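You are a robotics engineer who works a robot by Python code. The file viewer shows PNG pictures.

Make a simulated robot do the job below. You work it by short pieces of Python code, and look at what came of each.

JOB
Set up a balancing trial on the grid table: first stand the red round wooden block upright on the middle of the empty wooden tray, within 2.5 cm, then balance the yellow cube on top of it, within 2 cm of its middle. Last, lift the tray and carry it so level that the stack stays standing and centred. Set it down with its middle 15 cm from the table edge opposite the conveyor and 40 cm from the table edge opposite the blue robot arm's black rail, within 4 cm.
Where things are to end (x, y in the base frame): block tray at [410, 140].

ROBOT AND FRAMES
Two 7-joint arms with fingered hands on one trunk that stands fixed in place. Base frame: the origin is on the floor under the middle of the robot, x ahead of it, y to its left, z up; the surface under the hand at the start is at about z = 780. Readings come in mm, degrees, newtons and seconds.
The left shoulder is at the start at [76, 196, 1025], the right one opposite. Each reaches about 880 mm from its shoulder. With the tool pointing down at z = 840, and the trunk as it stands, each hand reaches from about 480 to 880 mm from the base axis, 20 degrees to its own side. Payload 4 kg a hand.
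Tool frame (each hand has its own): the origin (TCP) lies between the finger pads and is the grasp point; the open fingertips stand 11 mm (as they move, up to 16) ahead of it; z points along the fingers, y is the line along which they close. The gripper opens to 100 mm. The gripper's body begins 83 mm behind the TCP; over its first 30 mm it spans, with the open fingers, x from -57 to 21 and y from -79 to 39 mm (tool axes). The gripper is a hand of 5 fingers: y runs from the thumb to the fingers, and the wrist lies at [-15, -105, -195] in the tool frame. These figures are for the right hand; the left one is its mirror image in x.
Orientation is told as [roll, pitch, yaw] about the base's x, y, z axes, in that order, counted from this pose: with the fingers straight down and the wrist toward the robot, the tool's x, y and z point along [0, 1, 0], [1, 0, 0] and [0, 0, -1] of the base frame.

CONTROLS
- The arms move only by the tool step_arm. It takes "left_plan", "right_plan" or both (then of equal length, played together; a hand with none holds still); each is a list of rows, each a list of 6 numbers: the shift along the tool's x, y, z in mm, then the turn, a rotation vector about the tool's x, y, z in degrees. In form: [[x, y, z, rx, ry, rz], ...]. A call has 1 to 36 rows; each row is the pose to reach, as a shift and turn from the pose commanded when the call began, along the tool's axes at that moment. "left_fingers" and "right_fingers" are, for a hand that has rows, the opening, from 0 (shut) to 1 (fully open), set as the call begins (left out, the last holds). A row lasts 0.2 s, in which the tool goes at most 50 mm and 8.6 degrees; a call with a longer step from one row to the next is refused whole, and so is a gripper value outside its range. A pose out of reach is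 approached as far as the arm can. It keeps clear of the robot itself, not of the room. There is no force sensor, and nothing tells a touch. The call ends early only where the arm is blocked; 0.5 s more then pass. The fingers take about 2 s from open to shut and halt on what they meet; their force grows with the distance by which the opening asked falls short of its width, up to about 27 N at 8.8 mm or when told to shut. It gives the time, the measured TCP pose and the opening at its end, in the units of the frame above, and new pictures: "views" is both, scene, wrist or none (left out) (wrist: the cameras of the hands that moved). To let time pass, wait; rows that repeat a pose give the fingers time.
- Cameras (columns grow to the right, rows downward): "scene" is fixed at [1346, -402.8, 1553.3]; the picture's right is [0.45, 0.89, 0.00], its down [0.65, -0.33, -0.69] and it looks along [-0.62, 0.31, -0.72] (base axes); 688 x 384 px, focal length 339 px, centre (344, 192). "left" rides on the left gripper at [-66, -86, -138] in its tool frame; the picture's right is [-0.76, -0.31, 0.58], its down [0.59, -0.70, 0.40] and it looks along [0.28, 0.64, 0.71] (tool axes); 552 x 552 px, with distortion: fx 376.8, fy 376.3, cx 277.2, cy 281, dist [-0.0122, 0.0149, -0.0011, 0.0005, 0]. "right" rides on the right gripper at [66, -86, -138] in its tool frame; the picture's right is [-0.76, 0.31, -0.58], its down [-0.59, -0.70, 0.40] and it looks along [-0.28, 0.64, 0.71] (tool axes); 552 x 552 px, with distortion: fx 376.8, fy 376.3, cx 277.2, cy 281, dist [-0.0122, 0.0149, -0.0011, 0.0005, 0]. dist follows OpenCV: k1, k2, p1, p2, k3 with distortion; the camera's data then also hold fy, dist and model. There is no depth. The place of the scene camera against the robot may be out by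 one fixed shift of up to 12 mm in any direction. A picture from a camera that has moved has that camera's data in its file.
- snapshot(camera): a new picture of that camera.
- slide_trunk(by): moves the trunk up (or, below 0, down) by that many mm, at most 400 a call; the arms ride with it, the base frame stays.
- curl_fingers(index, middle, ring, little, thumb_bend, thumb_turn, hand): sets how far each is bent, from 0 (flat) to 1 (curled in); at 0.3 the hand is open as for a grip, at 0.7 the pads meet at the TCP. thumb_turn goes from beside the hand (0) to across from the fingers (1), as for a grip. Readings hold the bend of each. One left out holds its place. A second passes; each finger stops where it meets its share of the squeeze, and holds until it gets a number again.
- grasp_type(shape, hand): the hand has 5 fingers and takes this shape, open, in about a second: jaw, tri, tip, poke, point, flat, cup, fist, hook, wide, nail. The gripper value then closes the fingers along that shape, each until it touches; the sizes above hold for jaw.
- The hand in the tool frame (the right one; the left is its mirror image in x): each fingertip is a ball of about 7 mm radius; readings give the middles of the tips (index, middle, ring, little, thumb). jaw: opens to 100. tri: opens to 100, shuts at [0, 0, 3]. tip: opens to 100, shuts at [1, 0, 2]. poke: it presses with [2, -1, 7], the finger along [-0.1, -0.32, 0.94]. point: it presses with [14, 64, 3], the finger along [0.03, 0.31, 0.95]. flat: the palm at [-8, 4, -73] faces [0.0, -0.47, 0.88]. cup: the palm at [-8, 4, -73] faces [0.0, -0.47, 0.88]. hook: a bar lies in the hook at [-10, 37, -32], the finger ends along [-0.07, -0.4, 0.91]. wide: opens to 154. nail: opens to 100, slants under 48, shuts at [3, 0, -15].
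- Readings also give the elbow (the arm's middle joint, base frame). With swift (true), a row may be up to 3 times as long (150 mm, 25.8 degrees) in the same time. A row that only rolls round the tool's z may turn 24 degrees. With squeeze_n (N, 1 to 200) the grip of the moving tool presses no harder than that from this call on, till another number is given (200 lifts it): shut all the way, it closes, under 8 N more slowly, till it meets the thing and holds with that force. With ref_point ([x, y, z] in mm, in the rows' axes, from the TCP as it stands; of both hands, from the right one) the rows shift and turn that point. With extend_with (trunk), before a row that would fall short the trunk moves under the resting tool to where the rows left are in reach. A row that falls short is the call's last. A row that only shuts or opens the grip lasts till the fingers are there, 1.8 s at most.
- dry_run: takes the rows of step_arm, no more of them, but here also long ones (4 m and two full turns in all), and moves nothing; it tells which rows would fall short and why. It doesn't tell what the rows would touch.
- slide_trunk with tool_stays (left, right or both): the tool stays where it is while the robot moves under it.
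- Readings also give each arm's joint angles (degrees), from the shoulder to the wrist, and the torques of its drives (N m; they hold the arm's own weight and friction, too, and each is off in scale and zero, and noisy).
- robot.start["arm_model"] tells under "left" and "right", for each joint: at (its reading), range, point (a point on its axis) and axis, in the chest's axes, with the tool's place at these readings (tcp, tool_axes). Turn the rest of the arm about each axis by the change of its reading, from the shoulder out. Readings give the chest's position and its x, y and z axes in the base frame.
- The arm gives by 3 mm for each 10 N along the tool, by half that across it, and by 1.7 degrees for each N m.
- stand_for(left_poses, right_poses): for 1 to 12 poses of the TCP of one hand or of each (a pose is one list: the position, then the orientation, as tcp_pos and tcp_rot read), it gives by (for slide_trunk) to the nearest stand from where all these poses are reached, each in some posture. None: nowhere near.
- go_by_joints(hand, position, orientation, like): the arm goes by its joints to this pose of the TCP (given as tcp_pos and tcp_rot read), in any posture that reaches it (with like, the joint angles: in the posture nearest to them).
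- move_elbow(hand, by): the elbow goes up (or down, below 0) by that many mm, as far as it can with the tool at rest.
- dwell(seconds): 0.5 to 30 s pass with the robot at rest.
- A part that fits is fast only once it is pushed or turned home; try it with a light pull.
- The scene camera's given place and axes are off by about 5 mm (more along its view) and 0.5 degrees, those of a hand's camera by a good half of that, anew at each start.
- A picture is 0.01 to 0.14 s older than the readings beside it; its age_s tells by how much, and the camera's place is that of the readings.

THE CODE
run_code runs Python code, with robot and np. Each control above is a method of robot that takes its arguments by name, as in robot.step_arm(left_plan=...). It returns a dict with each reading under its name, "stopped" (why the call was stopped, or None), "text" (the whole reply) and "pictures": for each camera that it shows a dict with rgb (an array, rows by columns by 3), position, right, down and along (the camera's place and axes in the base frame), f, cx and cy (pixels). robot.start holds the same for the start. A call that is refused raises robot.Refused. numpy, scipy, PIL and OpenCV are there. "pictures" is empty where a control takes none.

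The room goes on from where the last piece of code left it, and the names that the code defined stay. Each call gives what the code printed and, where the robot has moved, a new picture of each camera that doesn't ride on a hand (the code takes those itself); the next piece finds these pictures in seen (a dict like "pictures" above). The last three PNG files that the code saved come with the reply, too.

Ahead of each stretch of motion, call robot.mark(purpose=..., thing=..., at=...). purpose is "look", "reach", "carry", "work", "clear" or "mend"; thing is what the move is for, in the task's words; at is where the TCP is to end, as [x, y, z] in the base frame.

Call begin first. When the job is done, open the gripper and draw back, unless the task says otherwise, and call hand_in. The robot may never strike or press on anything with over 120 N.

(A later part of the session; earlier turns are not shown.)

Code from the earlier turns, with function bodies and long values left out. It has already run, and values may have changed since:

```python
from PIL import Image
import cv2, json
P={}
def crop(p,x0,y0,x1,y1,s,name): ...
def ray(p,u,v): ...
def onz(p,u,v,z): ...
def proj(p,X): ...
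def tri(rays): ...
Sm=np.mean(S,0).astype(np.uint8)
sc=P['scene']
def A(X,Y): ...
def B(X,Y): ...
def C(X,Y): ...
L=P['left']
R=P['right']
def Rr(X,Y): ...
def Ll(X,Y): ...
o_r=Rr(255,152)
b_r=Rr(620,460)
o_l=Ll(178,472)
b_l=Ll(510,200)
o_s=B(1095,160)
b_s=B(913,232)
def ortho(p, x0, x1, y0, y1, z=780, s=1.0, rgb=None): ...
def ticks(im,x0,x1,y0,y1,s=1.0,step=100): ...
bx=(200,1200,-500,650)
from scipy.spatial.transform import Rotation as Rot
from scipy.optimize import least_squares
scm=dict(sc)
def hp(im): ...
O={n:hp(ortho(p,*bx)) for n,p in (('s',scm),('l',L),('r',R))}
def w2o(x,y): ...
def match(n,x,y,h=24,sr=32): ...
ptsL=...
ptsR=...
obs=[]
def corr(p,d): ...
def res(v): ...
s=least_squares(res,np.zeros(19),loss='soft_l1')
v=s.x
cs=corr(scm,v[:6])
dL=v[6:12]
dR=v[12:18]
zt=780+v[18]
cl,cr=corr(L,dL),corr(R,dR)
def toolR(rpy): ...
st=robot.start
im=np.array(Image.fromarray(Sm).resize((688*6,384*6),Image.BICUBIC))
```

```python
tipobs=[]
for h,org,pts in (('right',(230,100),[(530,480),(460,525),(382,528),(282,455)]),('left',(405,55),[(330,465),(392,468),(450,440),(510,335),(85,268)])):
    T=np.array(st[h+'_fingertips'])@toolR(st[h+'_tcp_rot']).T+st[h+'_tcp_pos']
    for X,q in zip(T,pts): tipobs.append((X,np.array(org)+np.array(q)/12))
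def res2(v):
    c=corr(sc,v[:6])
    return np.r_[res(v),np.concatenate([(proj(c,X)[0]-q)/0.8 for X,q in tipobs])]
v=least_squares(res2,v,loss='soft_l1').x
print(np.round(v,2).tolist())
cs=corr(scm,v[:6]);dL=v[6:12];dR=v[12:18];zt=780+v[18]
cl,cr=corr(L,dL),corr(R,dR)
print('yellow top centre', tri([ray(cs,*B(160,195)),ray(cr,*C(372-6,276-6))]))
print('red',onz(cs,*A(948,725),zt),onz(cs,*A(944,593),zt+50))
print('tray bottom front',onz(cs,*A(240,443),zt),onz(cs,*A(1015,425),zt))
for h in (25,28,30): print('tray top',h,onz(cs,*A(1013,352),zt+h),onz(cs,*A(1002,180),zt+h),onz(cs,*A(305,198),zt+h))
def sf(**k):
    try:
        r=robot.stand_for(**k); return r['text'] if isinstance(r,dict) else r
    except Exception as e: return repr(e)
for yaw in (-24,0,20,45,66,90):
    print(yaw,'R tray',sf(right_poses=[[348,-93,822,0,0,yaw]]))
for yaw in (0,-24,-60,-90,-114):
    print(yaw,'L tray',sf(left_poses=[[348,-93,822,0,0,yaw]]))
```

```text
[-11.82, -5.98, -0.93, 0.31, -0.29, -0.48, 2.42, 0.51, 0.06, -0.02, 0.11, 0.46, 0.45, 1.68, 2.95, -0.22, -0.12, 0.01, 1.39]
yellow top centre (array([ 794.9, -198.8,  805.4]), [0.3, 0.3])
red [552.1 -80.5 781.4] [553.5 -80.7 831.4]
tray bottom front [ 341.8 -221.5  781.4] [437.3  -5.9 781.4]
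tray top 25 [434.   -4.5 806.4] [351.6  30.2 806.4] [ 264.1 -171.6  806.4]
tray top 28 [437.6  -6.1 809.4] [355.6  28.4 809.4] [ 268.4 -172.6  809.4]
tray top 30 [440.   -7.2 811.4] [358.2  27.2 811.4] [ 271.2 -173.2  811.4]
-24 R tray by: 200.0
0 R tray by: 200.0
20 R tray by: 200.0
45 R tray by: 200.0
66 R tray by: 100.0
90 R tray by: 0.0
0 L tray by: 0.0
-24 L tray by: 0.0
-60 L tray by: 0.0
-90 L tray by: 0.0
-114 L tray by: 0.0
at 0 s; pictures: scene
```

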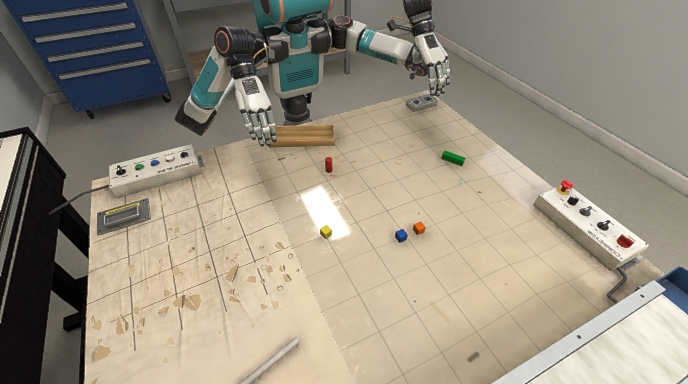

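```python
AM=st['arm_model']
def fk(h,q,chest):
    m=AM[h];Rm=np.eye(3);t=np.zeros(3);pts=[];axs=[]
    for i in range(7):
        a=np.array(m['axis'][i]);a=a/np.linalg.norm(a);p=np.array(m['point'][i])
        pts.append(Rm@p+t);axs.append(Rm@a)
        Ri=Rot.from_rotvec(a*np.radians(q[i]-m['at'][i])).as_matrix()
        t=t+Rm@(p-Ri@p);Rm=Rm@Ri
    cp,cR=chest
    return cR@(Rm@np.array(m['tcp'])+t)+cp, cR@Rm@np.array(m['tool_axes']).T, np.array(pts)@cR.T+cp, np.array(axs)@cR.T
ch0=(np.array(st['chest position']),np.array(st['chest axes']).T)
print(fk('right',st['right_joint angles'],ch0)[:3])
def ik(h,pos,Rt,chest,q0,wm=0.3,wq=0.02):
    rg=np.array(AM[h]['range']);mid=rg.mean(1);half=(rg[:,1]-rg[:,0])/2
    q0=np.clip(q0,rg[:,0]+.01,rg[:,1]-.01)
    def f(q):
        p,Rm,_,_=fk(h,q,chest)
        return np.r_[p-pos,3*np.degrees(Rot.from_matrix(Rm@Rt.T).as_rotvec()),wm*((q-mid)/half)**4,wq*(q-q0)]
    s=least_squares(f,q0,bounds=(rg[:,0],rg[:,1]),max_nfev=60)
    return s.x,np.linalg.norm(s.fun[:6])
def track(h,wps,chest,q0,n=6,show=True):
    q=np.array(q0,float);prev=None
    for w in wps:
        w=np.array(w,float);mx=0
        for s in (np.linspace(0,1,n+1)[1:] if prev is not None else [1]):
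            ww=w if prev is None else prev+(w-prev)*s
            q,e=ik(h,ww[:3],toolR(ww[3:]),chest,q,wm=1.0);mx=max(mx,e)
        prev=w
        if show: print(h[0],w,'q',np.round(q),'err %.1f max %.1f'%(e,mx),'elbow',np.round(fk(h,q,chest)[2][3]))
    return q
for dz in (0,100,200,300):
    ch=(ch0[0]+[0,0,dz],ch0[1]);print('dz',dz)
    track('right',[[564,-267,1015,0,0,0],[553,-80,817,0,0,45],[348,-95,822,0,0,66],[795,-199,795,0,0,12],[348,-95,848,0,0,66],[300,-204,797,0,0,66],[362,31,797,0,0,66]],ch,st['right_joint angles'])
    track('left',[[595,221,1045,0,0,0],[397,14,797,0,0,-114],[459,249,797,0,0,-114]],ch,st['left_joint angles'])
```

```text
(array([ 564.5, -266.4, 1017.2]), array([[-0.,  1.,  0.],
       [ 1.,  0., -0.],
       [-0.,  0., -1.]]), array([[  76.5, -125.8, 1024.8],
       [  76.5, -196.8, 1024.8],
       [ 146. , -268.2,  999. ],
       [ 326.1, -425.6,  961.4],
       [ 385.8, -391. , 1041.8],
       [ 459.1, -281.3, 1212. ],
       [ 492.3, -281.3, 1168.1]]))
dz 0
r [ 564. -267. 1015.    0.    0.    0.] q [  87.   52.  -37.  109.   65. -107.   39.] err 0.0 max 0.0 elbow [ 302. -456.  994.]
r [553. -80. 817.   0.   0.  45.] q [ 78.  46. -64. 113.  68. -69.  18.] err 0.0 max 0.0 elbow [ 320. -424.  937.]
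r [348. -95. 822.   0.   0.  66.] q [ 84.  66. -73. 144.  83. -61.  11.] err 12.6 max 12.6 elbow [ 239. -498.  984.]
r [ 795. -199.  795.    0.    0.   12.] q [ 91.  27. -74.  52.  68. -57.  12.] err 0.0 max 0.0 elbow [ 391. -329.  978.]
r [348. -95. 848.   0.   0.  66.] q [ 95.  66. -78. 144.  89. -60.  12.] err 12.2 max 12.2 elbow [ 242. -499. 1013.]
r [ 300. -204.  797.    0.    0.   66.] q [ 123.   96. -120.  144.  102.  -54.  -26.] err 23.0 max 24.3 elbow [  71. -541. 1006.]
r [362.  31. 797.   0.   0.  66.] q [ 109.   37. -106.  139.   59.  -50.   48.] err 0.0 max 27.0 elbow [ 366. -380. 1060.]
l [ 595.  221. 1045.    0.    0.    0.] q [  97.   44.  -45.  101.   63. -107.   41.] err 0.0 max 0.0 elbow [ 339.  418. 1027.]
l [ 397.   14.  797.    0.    0. -114.] q [ 74.  39. -64. 119.  99. -78. -40.] err 0.0 max 0.0 elbow [337. 389. 909.]
l [ 459.  249.  797.    0.    0. -114.] q [ 76.  65. -64. 102. 117. -88. -78.] err 0.0 max 0.0 elbow [239. 494. 966.]
dz 100
r [ 564. -267. 1015.    0.    0.    0.] q [ 68.  54. -32. 116.  57. -98.  40.] err 0.0 max 0.0 elbow [ 270. -466. 1031.]
r [553. -80. 817.   0.   0.  45.] q [ 60.  43. -57. 110.  56. -65.  12.] err 0.0 max 0.0 elbow [ 292. -410.  962.]
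r [348. -95. 822.   0.   0.  66.] q [ 50.  63. -61. 144.  59. -59.   8.] err 0.0 max 0.0 elbow [ 200. -492.  997.]
r [ 795. -199.  795.    0.    0.   12.] q [ 77.  22. -58.  44.  55. -53.   6.] err 0.0 max 0.0 elbow [ 384. -300. 1009.]
r [348. -95. 848.   0.   0.  66.] q [ 61.  65. -66. 144.  65. -59.  10.] err 4.6 max 4.6 elbow [ 215. -496. 1025.]
r [ 300. -204.  797.    0.    0.   66.] q [ 75.  92. -98. 144.  72. -34. -15.] err 2.1 max 8.6 elbow [  93. -541. 1112.]
r [362.  31. 797.   0.   0.  66.] q [ 74.  39. -90. 134.  43. -60.  33.] err 0.0 max 5.8 elbow [ 331. -389.  995.]
l [ 595.  221. 1045.    0.    0.    0.] q [  80.   47.  -42.  110.   56. -101.   43.] err 0.0 max 0.0 elbow [ 318.  433. 1058.]
l [ 397.   14.  797.    0.    0. -114.] q [ 61.  38. -65. 114.  88. -75. -48.] err 0.0 max 0.0 elbow [307. 383. 950.]
l [ 459.  249.  797.    0.    0. -114.] q [ 63.  61. -61.  98. 109. -82. -85.] err 0.0 max 0.0 elbow [ 234.  484. 1020.]
dz 200
r [ 564. -267. 1015.    0.    0.    0.] q [ 51.  54. -30. 118.  47. -88.  40.] err 0.0 max 0.0 elbow [ 235. -466. 1079.]
r [553. -80. 817.   0.   0.  45.] q [ 47.  38. -54. 101.  48. -58.   4.] err 0.0 max 0.0 elbow [ 261. -387. 1005.]
r [348. -95. 822.   0.   0.  66.] q [ 33.  58. -59. 133.  47. -52.  -1.] err 0.0 max 0.0 elbow [ 167. -475. 1043.]
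r [ 795. -199.  795.    0.    0.   12.] q [ 75.   8. -47.  14.  56. -38. -16.] err 0.4 max 0.4 elbow [ 395. -224. 1096.]
r [348. -95. 848.   0.   0.  66.] q [ 35.  59. -57. 136.  50. -55.   1.] err 0.0 max 0.0 elbow [ 171. -479. 1051.]
r [ 300. -204.  797.    0.    0.   66.] q [ 23.  81. -61. 132.  56. -28. -14.] err 0.0 max 0.0 elbow [ 109. -531. 1148.]
r [362.  31. 797.   0.   0.  66.] q [ 35.  34. -64. 123.  34. -64.   6.] err 0.0 max 0.0 elbow [ 214. -364.  957.]
l [ 595.  221. 1045.    0.    0.    0.] q [ 65.  48. -40. 113.  47. -92.  43.] err 0.0 max 0.0 elbow [ 287.  438. 1100.]
l [ 397.   14.  797.    0.    0. -114.] q [ 51.  35. -67. 105.  81. -70. -59.] err 0.0 max 0.0 elbow [ 278.  369. 1006.]
l [ 459.  249.  797.    0.    0. -114.] q [ 53.  55. -60.  88. 103. -77. -94.] err 0.0 max 0.0 elbow [ 233.  462. 1073.]
dz 300
r [ 564. -267. 1015.    0.    0.    0.] q [ 39.  52. -31. 115.  37. -76.  39.] err 0.0 max 0.0 elbow [ 204. -459. 1142.]
r [553. -80. 817.   0.   0.  45.] q [ 41.  32. -55.  88.  45. -46.  -4.] err 0.0 max 0.0 elbow [ 245. -360. 1072.]
r [348. -95. 822.   0.   0.  66.] q [ 26.  52. -61. 118.  43. -42.  -9.] err 0.0 max 0.0 elbow [ 149. -452. 1105.]
r [ 795. -199.  795.    0.    0.   12.] q [ 67.   6. -41.  11.  52. -22. -19.] err 34.4 max 34.4 elbow [ 375. -212. 1153.]
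r [348. -95. 848.   0.   0.  66.] q [ 22.  52. -55. 122.  44. -47. -10.] err 0.0 max 0.0 elbow [ 139. -453. 1103.]
r [ 300. -204.  797.    0.    0.   66.] q [ 15.  68. -59. 116.  57. -24. -26.] err 0.0 max 0.0 elbow [ 103. -506. 1175.]
r [362.  31. 797.   0.   0.  66.] q [ 24.  29. -59. 108.  30. -53.  -8.] err 0.0 max 0.0 elbow [ 163. -338. 1023.]
l [ 595.  221. 1045.    0.    0.    0.] q [ 53.  48. -41. 111.  38. -81.  44.] err 0.0 max 0.0 elbow [ 257.  436. 1156.]
l [ 397.   14.  797.    0.    0. -114.] q [ 46.  30. -70.  90.  79. -62. -71.] err 0.0 max 0.0 elbow [ 263.  344. 1076.]
l [ 459.  249.  797.    0.    0. -114.] q [  47.   46.  -61.   72.   99.  -73. -105.] err 0.0 max 0.0 elbow [ 240.  425. 1127.]
at 0 s; pictures: none, as the robot has not moved
```

```python
Rp=[[553,-80,817,0,0,45],[348,-95,822,0,0,66],[795,-199,795,0,0,12],[348,-95,848,0,0,55],[348,-95,900,0,0,55],[300,-204,800,0,0,66],[300,-204,860,0,0,66],[362,31,800,0,0,66],[362,31,870,0,0,66]]
Lp=[[397,14,800,0,0,-114],[397,14,860,0,0,-114],[459,249,800,0,0,-114],[459,249,870,0,0,-114]]
print(sf(right_poses=Rp,left_poses=Lp))
for p_ in Rp: print(p_,sf(right_poses=[p_]))
for p_ in Lp: print(p_,sf(left_poses=[p_]))
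for x in (800,830,860,890): print(x, sf(right_poses=[[x,-199,795,0,0,12],[300,-204,800,0,0,66],[348,-95,822,0,0,20]]))
```

```text
by: None
[553, -80, 817, 0, 0, 45] by: 0.0
[348, -95, 822, 0, 0, 66] by: 100.0
[795, -199, 795, 0, 0, 12] by: -200.0
[348, -95, 848, 0, 0, 55] by: 100.0
[348, -95, 900, 0, 0, 55] by: -200.0
[300, -204, 800, 0, 0, 66] by: 100.0
[300, -204, 860, 0, 0, 66] by: -200.0
[362, 31, 800, 0, 0, 66] by: 0.0
[362, 31, 870, 0, 0, 66] by: 0.0
[397, 14, 800, 0, 0, -114] by: 0.0
[397, 14, 860, 0, 0, -114] by: 0.0
[459, 249, 800, 0, 0, -114] by: 0.0
[459, 249, 870, 0, 0, -114] by: 0.0
800 by: None
830 by: None
860 by: None
890 by: None
at 0 s; pictures: scene
```

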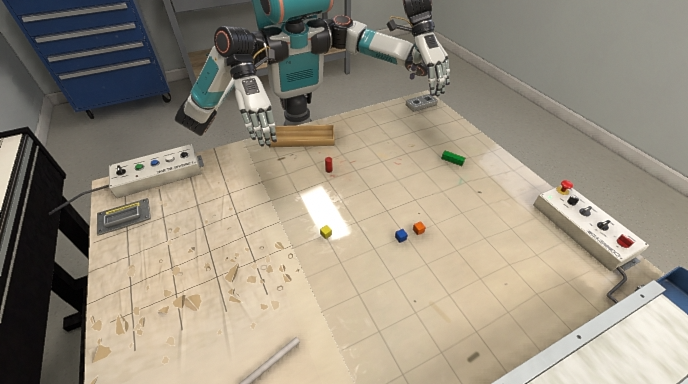

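```python
cmd={h:(np.array(st[h+'_tcp_pos'],float),toolR(st[h+'_tcp_rot'])) for h in ('left','right')}
def rows_for(h,poses,base=None):
    p0,R0=cmd[h] if base is None else base
    return [list(map(float,np.r_[R0.T@(p-p0),np.degrees(Rot.from_matrix(R0.T@Rm).as_rotvec())])) for p,Rm in poses]
def W(w): return (np.array(w[:3],float),toolR(w[3:]))
def dry(h,wps):
    r=robot.dry_run(**{h+'_plan':rows_for(h,[W(w) for w in wps])}); print(wps[-1],r['text'][:600])
dry('right',[[795,-199,900,0,0,12],[795,-199,795,0,0,12]])
dry('right',[[553,-80,900,0,0,45],[553,-80,817,0,0,45]])
dry('right',[[553,-80,900,0,0,45],[348,-95,860,0,0,66],[348,-95,822,0,0,66]])
dry('right',[[553,-80,900,0,0,45],[348,-95,860,0,0,90],[348,-95,822,0,0,90]])
dry('right',[[553,-80,900,0,0,45],[300,-204,860,0,0,66],[300,-204,800,0,0,66]])
dry('left',[[500,100,950,0,0,-60],[397,14,860,0,0,-114],[397,14,800,0,0,-114],[459,249,830,0,0,-114]])
for yaw in (-20,0,12,30,60,102):
    print(yaw,[sf(right_poses=[[795,-199,z,0,0,yaw]]) for z in (795,840)])
```

```text
[795, -199, 795, 0, 0, 12] every row is in reach
right fingertips at the last pose, as now bent (base frame): [[847.0, -180.0, 796.0], [853.0, -197.0, 792.0], [857.0, -213.0, 796.0], [856.0, -229.0, 817.0], [738.0, -210.0, 793.0]]
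[553, -80, 817, 0, 0, 45] every row is in reach
right fingertips at the last pose, as now bent (base frame): [[588.0, -36.0, 818.0], [601.0, -46.0, 814.0], [613.0, -58.0, 818.0], [621.0, -72.0, 839.0], [512.0, -120.0, 815.0]]
[348, -95, 822, 0, 0, 66] right hand would fall short: row 2, 3 (row 2: joint 4 at its end (1 is at the shoulder); short by 23.0 mm and 2.0 degrees; the last pose is in reach with the trunk moved by 50.0 mm; with extend_with the robot looks for a place from which the rows are in reach)
right fingertips at the last pose, as now bent (base frame): [[365.0, -41.0, 823.0], [381.0, -46.0, 819.0], [397.0, -53.0, 823.0], [409.0, -63.0, 844.0], [324.0, -147.0, 820.0]]
[348, -95, 822, 0, 0, 90] every row is in reach
right fingertips at the last pose, as now bent (base frame): [[342.0, -39.0, 823.0], [359.0, -37.0, 819.0], [376.0, -37.0, 823.0], [391.0, -41.0, 844.0], [348.0, -152.0, 820.0]]
[300, -204, 800, 0, 0, 66] right hand would fall short: row 2, 3 (row 2: joint 4 at its end (1 is at the shoulder); short by 72.0 mm and 6.0 degrees; the last pose is in reach with the trunk moved by 100.0 mm; with extend_with the robot looks for a place from which the rows are in reach)
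right fingertips at the last pose, as now bent (base frame): [[317.0, -150.0, 801.0], [333.0, -155.0, 797.0], [349.0, -162.0, 801.0], [361.0, -172.0, 822.0], [276.0, -256.0, 798.0]]
[459, 249, 830, 0, 0, -114] every row is in reach
left fingertips at the last pose, as now bent (base frame): [[431.0, 201.0, 831.0], [446.0, 192.0, 827.0], [461.0, 185.0, 831.0], [476.0, 182.0, 852.0], [482.0, 302.0, 828.0]]
-20 ['by: -200.0', 'by: -200.0']
0 ['by: -200.0', 'by: -200.0']
12 ['by: -200.0', 'by: -200.0']
30 ['by: -200.0', 'by: -200.0']
60 ['by: None', 'by: None']
102 ['by: None', 'by: None']
at 0 s; pictures: scene
```

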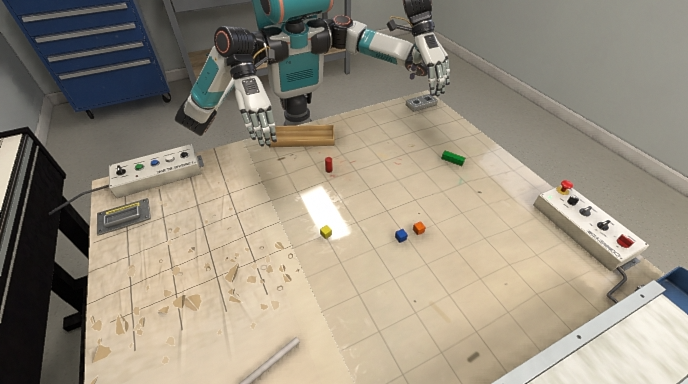

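```python
Rp=[[348,-95,848,0,0,66],[348,-95,910,0,0,66],[300,-204,800,0,0,66],[300,-204,880,0,0,66],[362,31,800,0,0,66],[362,31,880,0,0,66],[330,-90,840,0,0,66]]
print(sf(right_poses=Rp,left_poses=Lp))
for yaw in (-45,-60,-75,-90):
    dry('left',[[553,-80,900,0,0,yaw],[553,-80,817,0,0,yaw],[553,-80,870,0,0,yaw],[348,-95,870,0,0,yaw-20],[348,-95,822,0,0,yaw-20],[348,-95,880,0,0,yaw-20],[397,14,880,0,0,-114]])
track('left',[[595,221,1045,0,0,0],[553,-80,900,0,0,-60],[553,-80,817,0,0,-60],[348,-95,822,0,0,-90],[348,-95,880,0,0,-90],[397,14,880,0,0,-114]],ch0,st['left_joint angles'])
def handcam(h,pos,Rm):
    s=1 if h=='right' else -1
    p=dict(P[h]);p0,R0=np.array(st[h+'_tcp_pos']),toolR(st[h+'_tcp_rot']);D=Rm@R0.T
    p['position']=pos+D@(p['position']-p0)
    for k in ('right','down','along'): p[k]=D@p[k]
    return p
traypts=np.array([[437.6,-6,809],[355.6,28.4,809],[260,-187,809],[342,-221,809],[348,-96,786],[553,-80,831]])
for w in ([553,-60,930,0,0,-60],[553,-70,900,0,0,-75],[553,-70,900,0,0,-90],[450,-90,880,0,0,-90],[348,-95,880,0,0,-90],[348,-95,880,0,0,-114],[397,14,880,0,0,-114]):
    print(w,np.round(proj(handcam('left',*W(w)),traypts)).astype(int).tolist())
```

```text
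by: 200.0
[397, 14, 880, 0, 0, -114] every row is in reach
left fingertips at the last pose, as now bent (base frame): [[370.0, -34.0, 881.0], [384.0, -43.0, 877.0], [399.0, -51.0, 881.0], [415.0, -53.0, 902.0], [421.0, 67.0, 878.0]]
[397, 14, 880, 0, 0, -114] every row is in reach
left fingertips at the last pose, as now bent (base frame): [[370.0, -34.0, 881.0], [384.0, -43.0, 877.0], [399.0, -51.0, 881.0], [415.0, -53.0, 902.0], [421.0, 67.0, 878.0]]
[397, 14, 880, 0, 0, -114] every row is in reach
left fingertips at the last pose, as now bent (base frame): [[370.0, -34.0, 881.0], [384.0, -43.0, 877.0], [399.0, -51.0, 881.0], [415.0, -53.0, 902.0], [421.0, 67.0, 878.0]]
[397, 14, 880, 0, 0, -114] every row is in reach
left fingertips at the last pose, as now bent (base frame): [[370.0, -34.0, 881.0], [384.0, -43.0, 877.0], [399.0, -51.0, 881.0], [415.0, -53.0, 902.0], [421.0, 67.0, 878.0]]
l [ 595.  221. 1045.    0.    0.    0.] q [  97.   44.  -45.  101.   63. -107.   41.] err 0.0 max 0.0 elbow [ 339.  418. 1027.]
l [553. -80. 900.   0.   0. -60.] q [ 95.  23. -71.  99.  78. -72.  15.] err 0.0 max 0.0 elbow [ 403.  302. 1001.]
l [553. -80. 817.   0.   0. -60.] q [ 89.  24. -77. 100.  72. -64.  15.] err 0.0 max 0.0 elbow [396. 311. 965.]
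l [348. -95. 822.   0.   0. -90.] q [ 88.  27. -79. 129.  77. -64.  12.] err 0.0 max 0.0 elbow [391. 322. 960.]
l [348. -95. 880.   0.   0. -90.] q [ 96.  26. -75. 128.  86. -66.  13.] err 0.0 max 0.0 elbow [ 398.  318. 1004.]
l [ 397.   14.  880.    0.    0. -114.] q [ 91.  40. -69. 118. 112. -76. -36.] err 0.0 max 0.0 elbow [356. 394. 986.]
[553, -60, 930, 0, 0, -60] [[640, 532], [1362, 909], [1457, -7], [780, 96], [868, 340], [374, 363]]
[553, -70, 900, 0, 0, -75] [[675, 479], [1629, 728], [989, -73], [638, 49], [791, 233], [350, 369]]
[553, -70, 900, 0, 0, -90] [[661, 390], [1198, 369], [693, -35], [514, 59], [670, 173], [346, 370]]
[450, -90, 880, 0, 0, -90] [[462, 540], [784, 576], [540, 87], [397, 153], [515, 293], [209, 478]]
[348, -95, 880, 0, 0, -90] [[288, 630], [482, 681], [401, 201], [292, 243], [370, 391], [105, 551]]
[348, -95, 880, 0, 0, -114] [[390, 687], [598, 612], [332, 218], [247, 288], [369, 392], [134, 723]]
[397, 14, 880, 0, 0, -114] [[295, 420], [415, 340], [283, 144], [218, 205], [304, 264], [125, 478]]
at 0 s; pictures: scene
```

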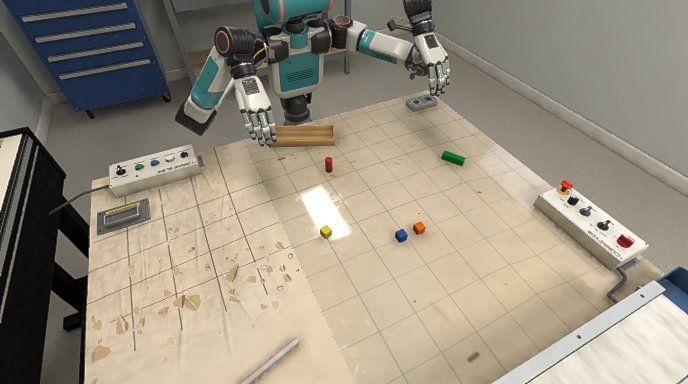

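```python
from scipy.interpolate import CubicSpline
from scipy.spatial.transform import Slerp
def rpy(Rm): return Rot.from_matrix(Rm@np.array([[0,1,0],[1,0,0],[0,0,-1.]])).as_euler('xyz',degrees=True)
def curve(h,wps,r=40):
    # polyline from the commanded pose through wps (x,y,z,roll,pitch,yaw) with rounded corners, densely sampled
    w=np.array([np.r_[cmd[h][0],rpy(cmd[h][1])]]+[np.array(x,float) for x in wps])
    out=[w[0]]
    for i in range(1,len(w)-1):
        a,b,c=w[i-1],w[i],w[i+1]
        la,lc=np.linalg.norm((b-a)[:3]),np.linalg.norm((c-b)[:3])
        p=b+(a-b)*min(r/max(la,1e-6),0.5);q=b+(c-b)*min(r/max(lc,1e-6),0.5)
        for t in np.linspace(0,1,15): out.append((1-t)**2*p+2*t*(1-t)*b+t*t*q)
    out.append(w[-1]);out=np.array(out)
    d=np.diff(out,axis=0);s=np.r_[0,np.cumsum(np.maximum(np.linalg.norm(d[:,:3],axis=1),5.5*np.linalg.norm(d[:,3:],axis=1))+1e-9)]
    return s,out
def prof(n):
    t=np.arange(1,n+1)/n
    return 0.5-0.5*np.cos(np.pi*t)
def plan(h,wps,n=None,vmax=42,r=40):
    s,out=curve(h,wps,r)
    if n is None: n=max(3,int(np.ceil(s[-1]*np.pi/2/vmax)))
    ss=prof(n)*s[-1]
    return [W([np.interp(x,s,out[:,k]) for k in range(6)]) for x in ss]
last=None
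def show(r):
    for h in ('left','right'):
        print(h,r[h+'_tcp_pos'],r[h+'_tcp_rot'],'w',r[h+'_grip_width'],'q',r[h+'_joint angles'],'| cmd',cmd[h][0],rpy(cmd[h][1]))
    print('stopped',r['stopped'],'t',r['time'])
def go(left=None,right=None,dryrun=False,**k):
    global last
    a={}
    if left: a['left_plan']=rows_for('left',left)
    if right: a['right_plan']=rows_for('right',right)
    if dryrun: print(robot.dry_run(**a)['text']);return
    r=robot.step_arm(**a,**k);last=r
    if left: cmd['left']=left[-1]
    if right: cmd['right']=right[-1]
    show(r);return r
def cam(h,name=None):
    p=robot.snapshot(camera=h)['pictures'][h]
    c=corr(p,{'left':dL,'right':dR,'scene':v[:6]}[h]);c['raw']=p
    if name: Image.fromarray(p['rgb']).resize((p['rgb'].shape[1]*2,p['rgb'].shape[0]*2),Image.BICUBIC).save(name)
    return c
pl=plan('left',[[553,-60,915,0,0,-85],[551,-80,868,0,0,-90]],r=30)
print(len(pl));go(left=pl,dryrun=True)
robot.mark(purpose='reach',thing='red round wooden block',at=[551,-80,818])
r=go(left=pl,left_fingers=0.6)
print(r['left_fingertips'])
c1=cam('left','a.png')
```

```text
20
every row is in reach
left fingertips at the last pose, as now bent (base frame): [[546.0, -135.0, 869.0], [563.0, -137.0, 864.0], [580.0, -138.0, 868.0], [595.0, -134.0, 889.0], [551.0, -22.0, 866.0]]
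left [550.5, -79.5, 869.5] [-0.1, 0.2, -89.9] w 61.2 q [80.5, 14.4, -53.0, 87.3, 83.1, -85.8, -25.7] | cmd [551. -80. 868.] [  0.   0. -90.]
right [564.6, -267.0, 1015.8] [0.0, 0.1, 0.0] w 99.9 q [80.4, 44.0, -24.8, 108.8, 56.7, -115.1, 34.2] | cmd [ 564.5 -266.8 1015.6] [0. 0. 0.]
stopped None t 5.0
[[-5.5, 37.2, 3.7], [10.9, 36.2, 4.0], [27.2, 38.2, 0.9], [42.7, 38.0, -14.6], [0.0, -37.5, 3.6]]
at 5 s; pictures: scene, a.png
```

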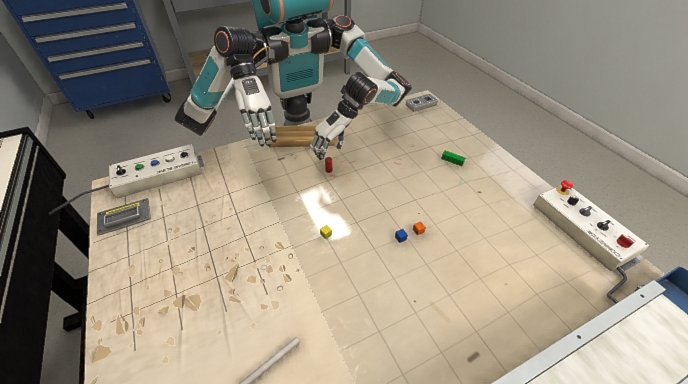

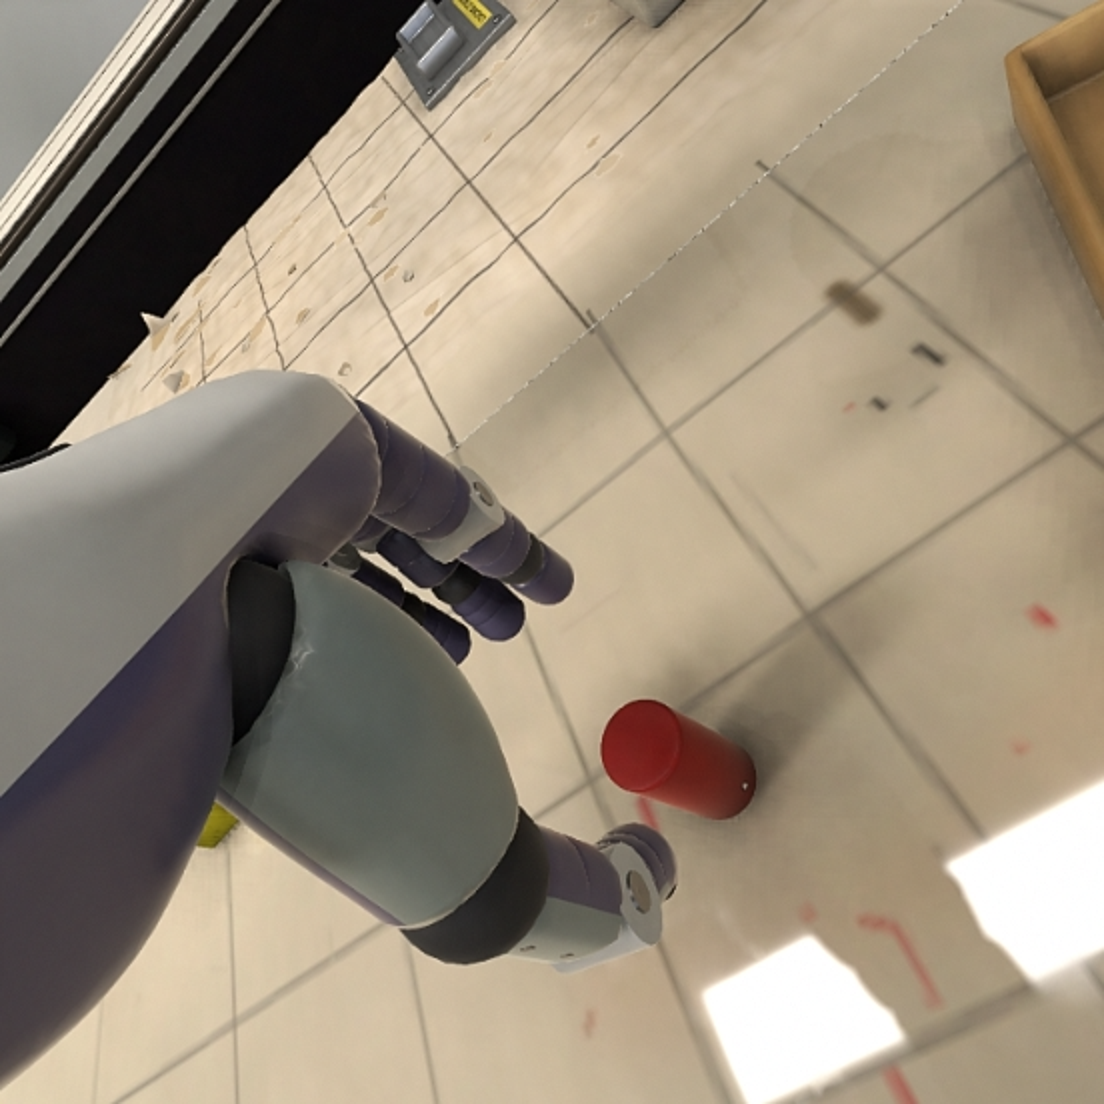

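```python
from scipy.spatial import ConvexHull
def redmask(rgb):
    f=rgb.astype(float);return (f[...,0]>1.9*f[...,1])&(f[...,0]>1.9*f[...,2])&(f[...,0]>35)
def blob(mask,uv):
    n,lab,stt,cen=cv2.connectedComponentsWithStats(mask.astype(np.uint8))
    k=1+np.argmin(np.linalg.norm(cen[1:]-uv,axis=1)+1e3*(stt[1:,4]<30));return lab==k
dirs=np.c_[np.cos(np.linspace(0,2*np.pi,36,endpoint=False)),np.sin(np.linspace(0,2*np.pi,36,endpoint=False))]
def support(m):
    yy,xx=np.nonzero(m);return (np.c_[xx,yy]@dirs.T).max(0)+0.3
th=np.linspace(0,2*np.pi,72)
def cylpts(x,y,r_,z0,h): return np.r_[np.c_[x+r_*np.cos(th),y+r_*np.sin(th),np.full(72,z0)],np.c_[x+r_*np.cos(th),y+r_*np.sin(th),np.full(72,z0+h)]]
sup=support(blob(redmask(c1['rgb']),np.array([338,380])))
for z0 in (780,781.4):
    s=least_squares(lambda a:(proj(c1,cylpts(a[0],a[1],a[2],z0,a[3]))@dirs.T).max(0)-sup,[553,-80,12,50]);print(z0,s.x,np.std(s.fun))
print(tri([ray(c1,641/2-.5,745/2-.5),ray(cs,*A(944,593))]))
def overlay(c,groups,name,box=None,s=2):
    H,Wd=c['rgb'].shape[:2]
    x0,y0,x1,y1=box or (0,0,Wd,H)
    im=np.array(Image.fromarray(c['rgb']).crop((x0,y0,x1,y1)).resize(((x1-x0)*s,(y1-y0)*s),Image.BICUBIC))
    off=0.5 if 'dist' in c else 0
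    for g in groups:
        for u,w in proj(c,g): 
            if abs(u)<3000 and abs(w)<3000: cv2.circle(im,(int((u+off-x0)*s),int((w+off-y0)*s)),2 if len(g)<12 else 1,(0,255,255),-1)
    Image.fromarray(im).save(name)
def tips(r,h): return np.array(r[h+'_fingertips'])@toolR(r[h+'_tcp_rot']).T+r[h+'_tcp_pos']
overlay(c1,[cylpts(*s.x[:3],781.4,s.x[3]),tips(r,'left')],'a.png',(200,250,420,470),4)
overlay(c1,[traypts],'b.png',(452,0,552,180),6)
```

```text
780 [550.7 -77.7  11.6  51.6] 0.7626105334793365
781.4 [550.3 -77.2  11.5  51.3] 0.7626105314575884
(array([550.9, -78.9, 828.6]), [0.6, 0.6])
at 5 s; pictures: a.png, b.png
```

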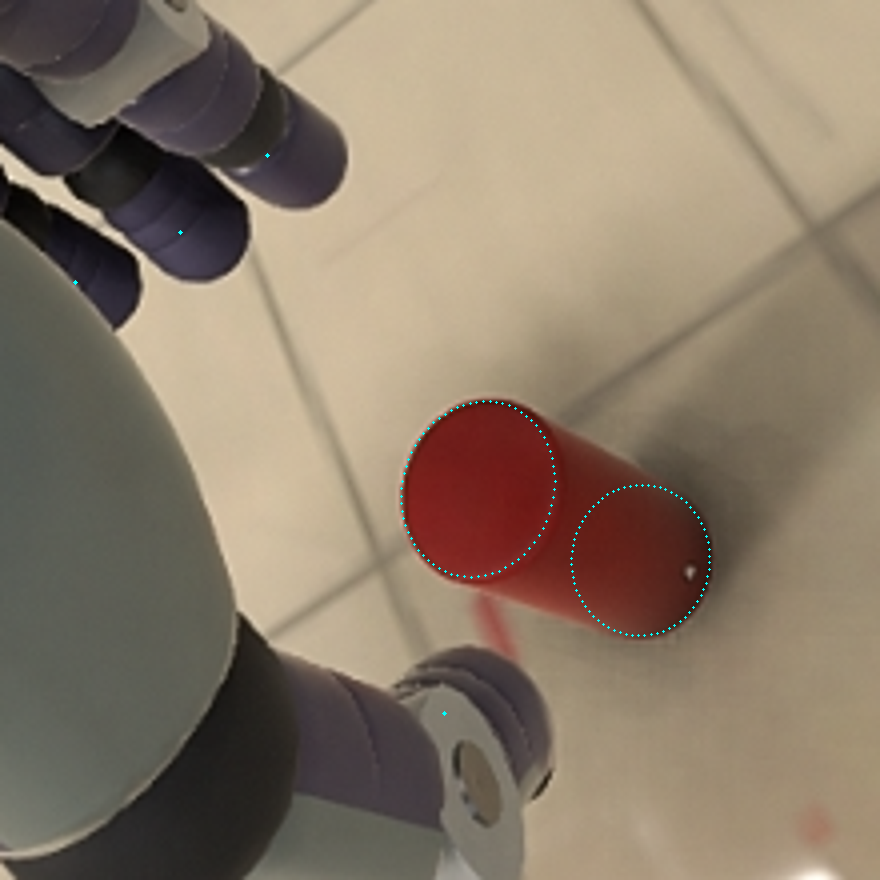

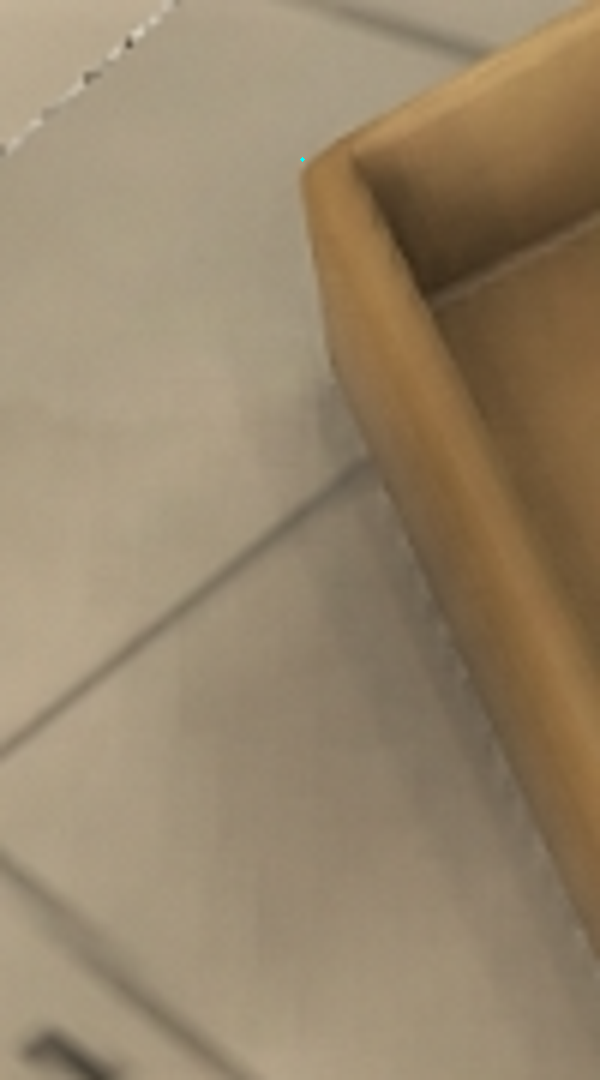

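```python
views={'L0':('left',L),'R0':('right',R),'L1':('left',c1['raw'])}
pairs=[(('L0' if n=='l' else 'R0'),uv,'S',us) for n,uv,us in obs]
views['S']=('scene',scm)
def cv_(name,vv=None):
    vv=v if vv is None else vv
    h,p=views[name];return corr(p,{'scene':vv[:6],'left':vv[6:12],'right':vv[12:18]}[h])
def addpairs(a,b,pts,h=20,sr=9,thr=0.75):
    ca,cb=cv_(a),cv_(b);z=780+v[18]
    for x,y in pts:
        T=hp(ortho(ca,x-50,x+50,y-50,y+50,z))[50-h:51+h,50-h:51+h];I=hp(ortho(cb,x-50,x+50,y-50,y+50,z))[50-h-sr:51+h+sr,50-h-sr:51+h+sr]
        M=cv2.matchTemplate(I,T,cv2.TM_CCOEFF_NORMED);M2=cv2.resize(M,None,fx=5,fy=5,interpolation=cv2.INTER_CUBIC)
        _,mx,_,loc=cv2.minMaxLoc(M2);dy=-((loc[0]+.5)/5-.5-sr);dx=-((loc[1]+.5)/5-.5-sr)
        print((x,y),round(dx,1),round(dy,1),round(mx,2),end='; ')
        if mx>thr and max(abs(dx),abs(dy))<sr-1: pairs.append((a,proj(ca,[x,y,z])[0],b,proj(cb,[x+dx,y+dy,z])[0]))
    print()
bb=(250,850,-550,100)
Image.fromarray(np.hstack([ticks(ortho(cv_('L1'),*bb,z=781),*bb),ticks(ortho(cv_('S'),*bb,z=781),*bb)])).save('a.png')
crop(c1,200,250,310,340,8,'b.png')
```

```text
at 5 s; pictures: a.png, b.png
```

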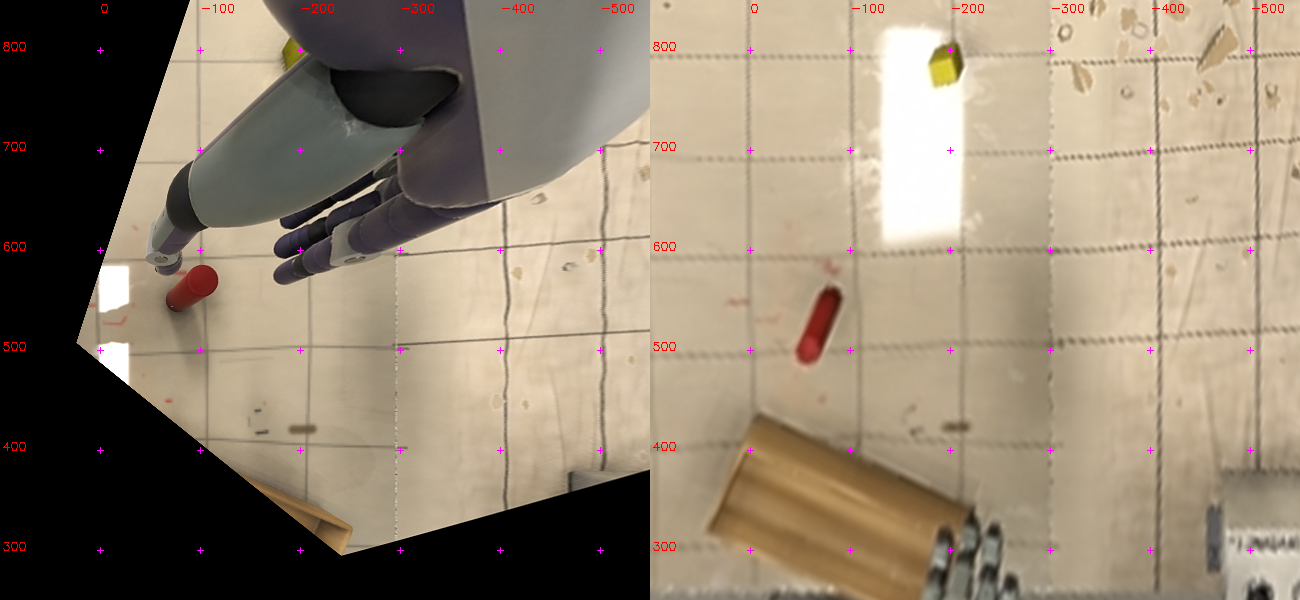

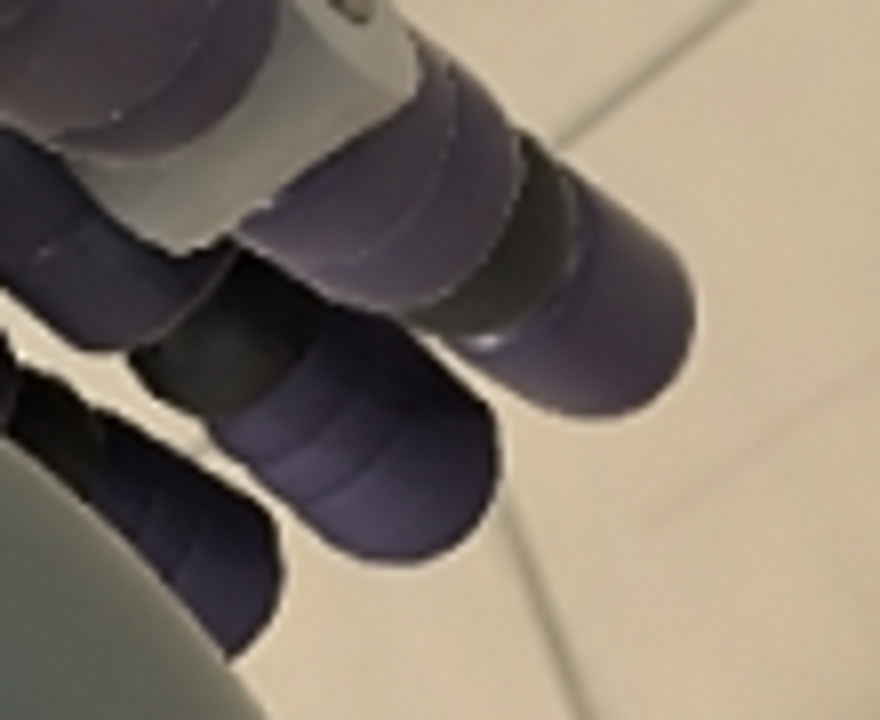

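```python
addpairs('L1','S',[(497,-106),(503,-208),(412,-107),(405,-206),(421,-202),(506,-298),(512,-406),(517,-504),(596,-298),(603,-406),(610,-504)])
addpairs('L1','R0',[(503,-208),(506,-298),(596,-298)])
T1=tips(r,'left')
handtips=[('L1',T1[0],(272.6,288.3)),('L1',T1[1],(248.5,306.4)),('L1',T1[2],(222.6,319.5))]
def res3(vv):
    C_={n:cv_(n,vv) for n in views};z=780+vv[18];out=[]
    for a,ua,b,ub in pairs: out+=list((onz(C_[a],*ua,z)-onz(C_[b],*ub,z))[:2]/1.2)
    for X,q in tipobs: out+=list((proj(C_['S'],X)[0]-q)/1.8)
    for n,X,q in handtips: out+=list((proj(C_[n],X)[0]-q)/2.0)
    out+=list(vv[:3]/9)+list(vv[3:6]/0.4)+list(vv[6:9]/2)+list(vv[9:12]/0.3)+list(vv[12:15]/2)+list(vv[15:18]/0.3)+[vv[18]/2]
    return np.array(out)
def solve():
    global v,cs,dL,dR,zt
    s=least_squares(res3,v,loss='soft_l1');v=s.x
    cs=cv_('S');dL=v[6:12];dR=v[12:18];zt=780+v[18]
    print(np.round(v,2).tolist(),np.std(s.fun))
solve()
c1=cv_('L1')
s=least_squares(lambda a:(proj(c1,cylpts(a[0],a[1],a[2],zt,a[3]))@dirs.T).max(0)-sup,[553,-80,12,50]);print(s.x)
print(tri([ray(c1,641/2-.5,745/2-.5),ray(cs,*A(944,593))]))
print('tray corner',tri([ray(c1,452+330/6-.5,368/6-.5),ray(cs,*A(240,443))]),onz(c1,452+330/6-.5,368/6-.5,zt))
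for h in (25,28,30,32):print(h,onz(c1,452+300/6-.5,165/6-.5,zt+h),onz(c1,452+352/6-.5,152/6-.5,zt+h))
for h in (3,5,7):print('floor',h,onz(c1,452+432/6-.5,305/6-.5,zt+h))
print('tray bottom front',onz(cs,*A(240,443),zt),onz(cs,*A(1015,425),zt))
for h in (25,28,30): print('tray top',h,onz(cs,*A(1013,352),zt+h),onz(cs,*A(1002,180),zt+h),onz(cs,*A(305,198),zt+h))
```

```text
(497, -106) 3.4 -3.8 0.74; (503, -208) 3.8 -4.4 0.89; (412, -107) 2.8 -2.6 0.58; (405, -206) 2.4 -4.6 0.92; (421, -202) 2.6 -4.4 0.91; (506, -298) 3.4 -7.8 0.89; (512, -406) 1.4 -4.4 0.91; (517, -504) 2.4 -4.8 0.92; (596, -298) 4.2 -5.2 0.87; (603, -406) 2.4 -4.8 0.95; (610, -504) 2.6 -5.4 0.91; 
(503, -208) 3.0 -9.4 0.18; (506, -298) 2.8 -5.4 0.99; (596, -298) 3.8 -4.6 0.9; 
[-11.89, -4.64, -2.92, 0.36, -0.18, -0.4, -0.62, 0.84, 0.43, -0.04, 0.19, 0.61, -0.79, 0.61, 1.96, -0.32, -0.11, 0.12, 0.28] 0.5848954735050068
[553.5 -78.8  11.7  51.9]
(array([553.6, -78.6, 830.6]), [0.2, 0.2])
tray corner (array([ 345.6, -220. ,  783.8]), [0.1, 0.1]) [ 343.6 -223.5  780.3]
25 [ 341.6 -226.1  805.3] [ 338.5 -222.1  805.3]
28 [ 343.8 -222.6  808.3] [ 340.7 -218.7  808.3]
30 [ 345.2 -220.3  810.3] [ 342.1 -216.4  810.3]
32 [ 346.6 -218.   812.3] [ 343.6 -214.1  812.3]
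floor 3 [ 334.9 -217.8  783.3]
floor 5 [ 336.2 -215.8  785.3]
floor 7 [ 337.5 -213.7  787.3]
tray bottom front [ 340.9 -219.1  780.3] [437.1  -3.1 780.3]
tray top 25 [433.7  -1.6 805.3] [351.   33.4 805.3] [ 262.8 -168.9  805.3]
tray top 28 [437.3  -3.3 808.3] [355.   31.6 808.3] [ 267.1 -169.9  808.3]
tray top 30 [439.7  -4.4 810.3] [357.6  30.4 810.3] [ 270.  -170.5  810.3]
at 5 s; pictures: none, as the robot has not moved
```

```python
robot.mark(purpose='reach',thing='red round wooden block',at=[551.4,-79,818])
r=go(left=plan('left',[[551.4,-79.1,817.5,0,0,-90]],n=5))
r=go(left=[cmd['left']],left_fingers=0,squeeze_n=10)
print(r['left_fingertips'],r['left_bend']);rg=r
c2=cam('left','a.png')
```

```text
left [551.4, -79.6, 817.2] [-0.2, 0.2, -89.9] w 61.2 q [75.5, 15.3, -54.8, 87.9, 80.2, -82.2, -28.3] | cmd [551.4 -79.1 817.5] [  0.   0. -90.]
right [566.5, -265.9, 1016.5] [0.0, 0.1, 0.0] w 99.9 q [80.5, 43.9, -24.9, 108.6, 56.7, -115.1, 34.2] | cmd [ 564.5 -266.8 1015.6] [0. 0. 0.]
stopped None t 6.5
left [551.6, -79.7, 817.1] [-0.1, 0.2, -89.8] w 29.3 q [75.5, 15.3, -54.8, 87.8, 80.2, -82.2, -28.4] | cmd [551.4 -79.1 817.5] [  0.   0. -90.]
right [564.4, -266.4, 1014.7] [0.0, 0.1, 0.0] w 99.9 q [80.3, 43.9, -24.9, 108.7, 56.7, -115.1, 34.2] | cmd [ 564.5 -266.8 1015.6] [0. 0. 0.]
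stopped None t 9.0
[[-5.0, 32.0, 4.1], [10.8, 15.7, 5.3], [27.3, 20.0, 0.0], [43.8, 21.2, -11.0], [-1.8, -16.1, 1.7]] [0.51, 0.63, 0.6, 0.6, 0.6, 1.0]
at 9 s; pictures: scene, a.png
```

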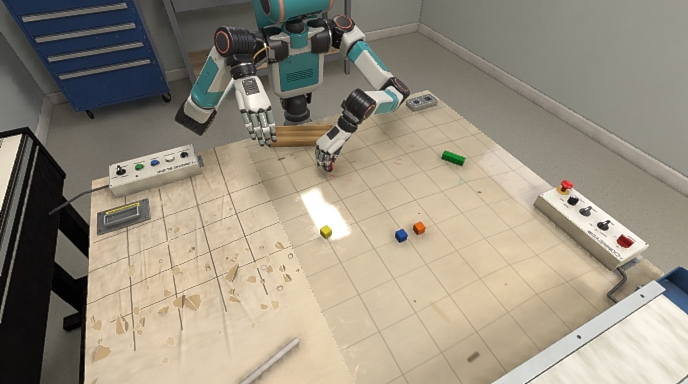

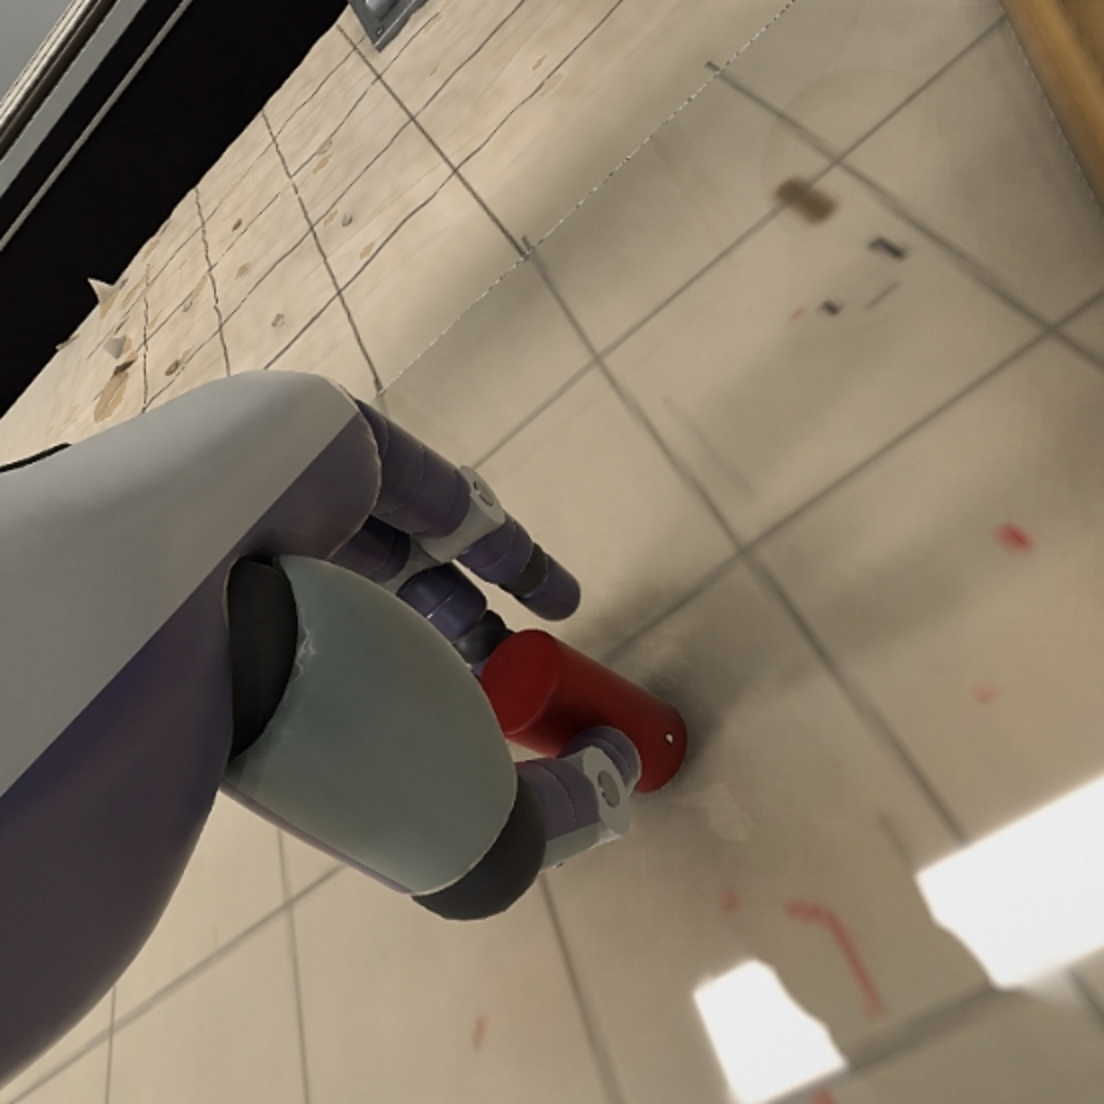

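```python
r=robot.snapshot(camera='left');print(r['text'])
c2=cam('left')
overlay(c2,[cylpts(553.5,-78.8,12,zt,50.5),tips(rg,'left')],'a.png',(200,260,380,440),5)
```

```text
taken
at 9 s; pictures: a.png
```

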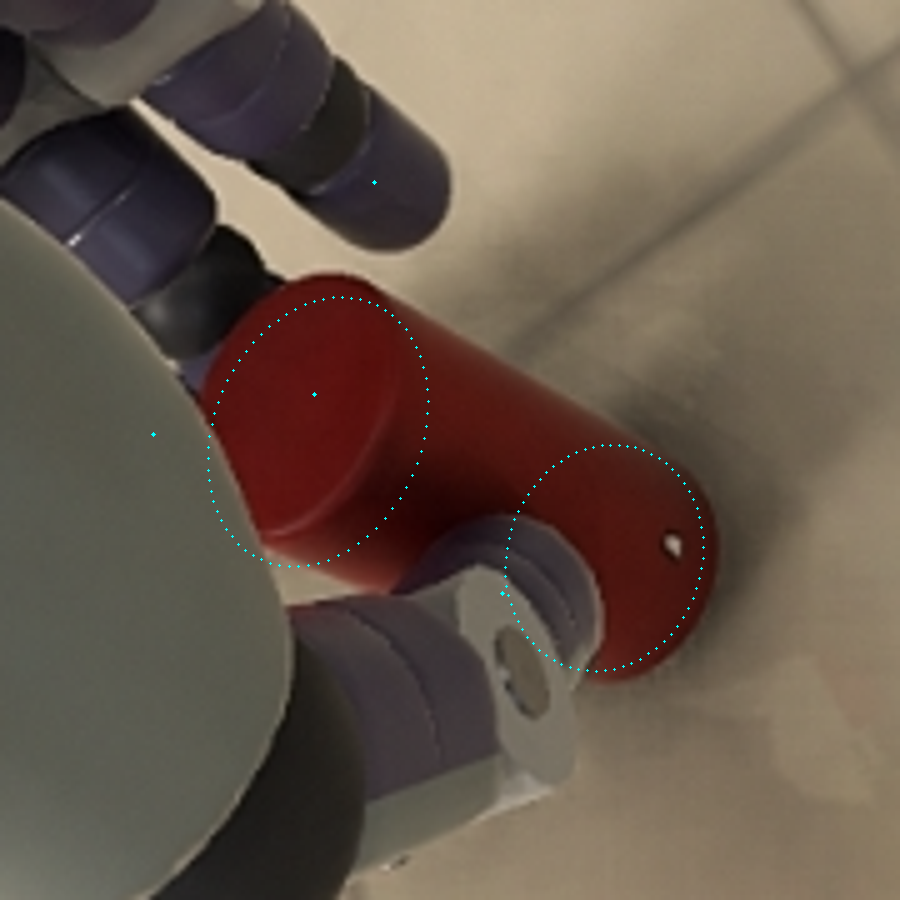

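```python
pl=plan('left',[[549,-79,872,0,0,-90],[345.2,-92.7,872,0,0,-113.3],[345.2,-92.7,850,0,0,-113.3]],r=35,vmax=34)
print(len(pl));go(left=pl,dryrun=True)
robot.mark(purpose='carry',thing='red round wooden block',at=[345,-93,823])
r=go(left=pl);print(r['left_fingertips'],r['left_bend'])
c3=cam('left','a.png');r3=r
```

```text
13
every row is in reach
left fingertips at the last pose, as now bent (base frame): [[328.0, -119.0, 847.0], [349.0, -112.0, 846.0], [363.0, -122.0, 851.0], [376.0, -130.0, 862.0], [350.0, -77.0, 849.0]]
left [343.9, -91.7, 848.8] [-0.3, 0.3, -113.1] w 17.4 q [72.3, 16.3, -57.1, 120.7, 88.2, -88.4, -17.4] | cmd [345.2 -92.7 850. ] [   0.     0.  -113.3]
right [564.4, -266.4, 1014.7] [0.0, 0.1, 0.0] w 99.9 q [80.4, 43.9, -24.8, 108.8, 56.7, -115.1, 34.2] | cmd [ 564.5 -266.8 1015.6] [0. 0. 0.]
stopped None t 12.1
[[-6.2, 26.0, 4.1], [10.2, 13.4, 5.7], [27.4, 16.0, 0.8], [43.3, 18.1, -11.0], [1.8, -18.4, 4.0]] [0.54, 0.63, 0.63, 0.63, 0.63, 1.0]
at 12 s; pictures: scene, a.png
```

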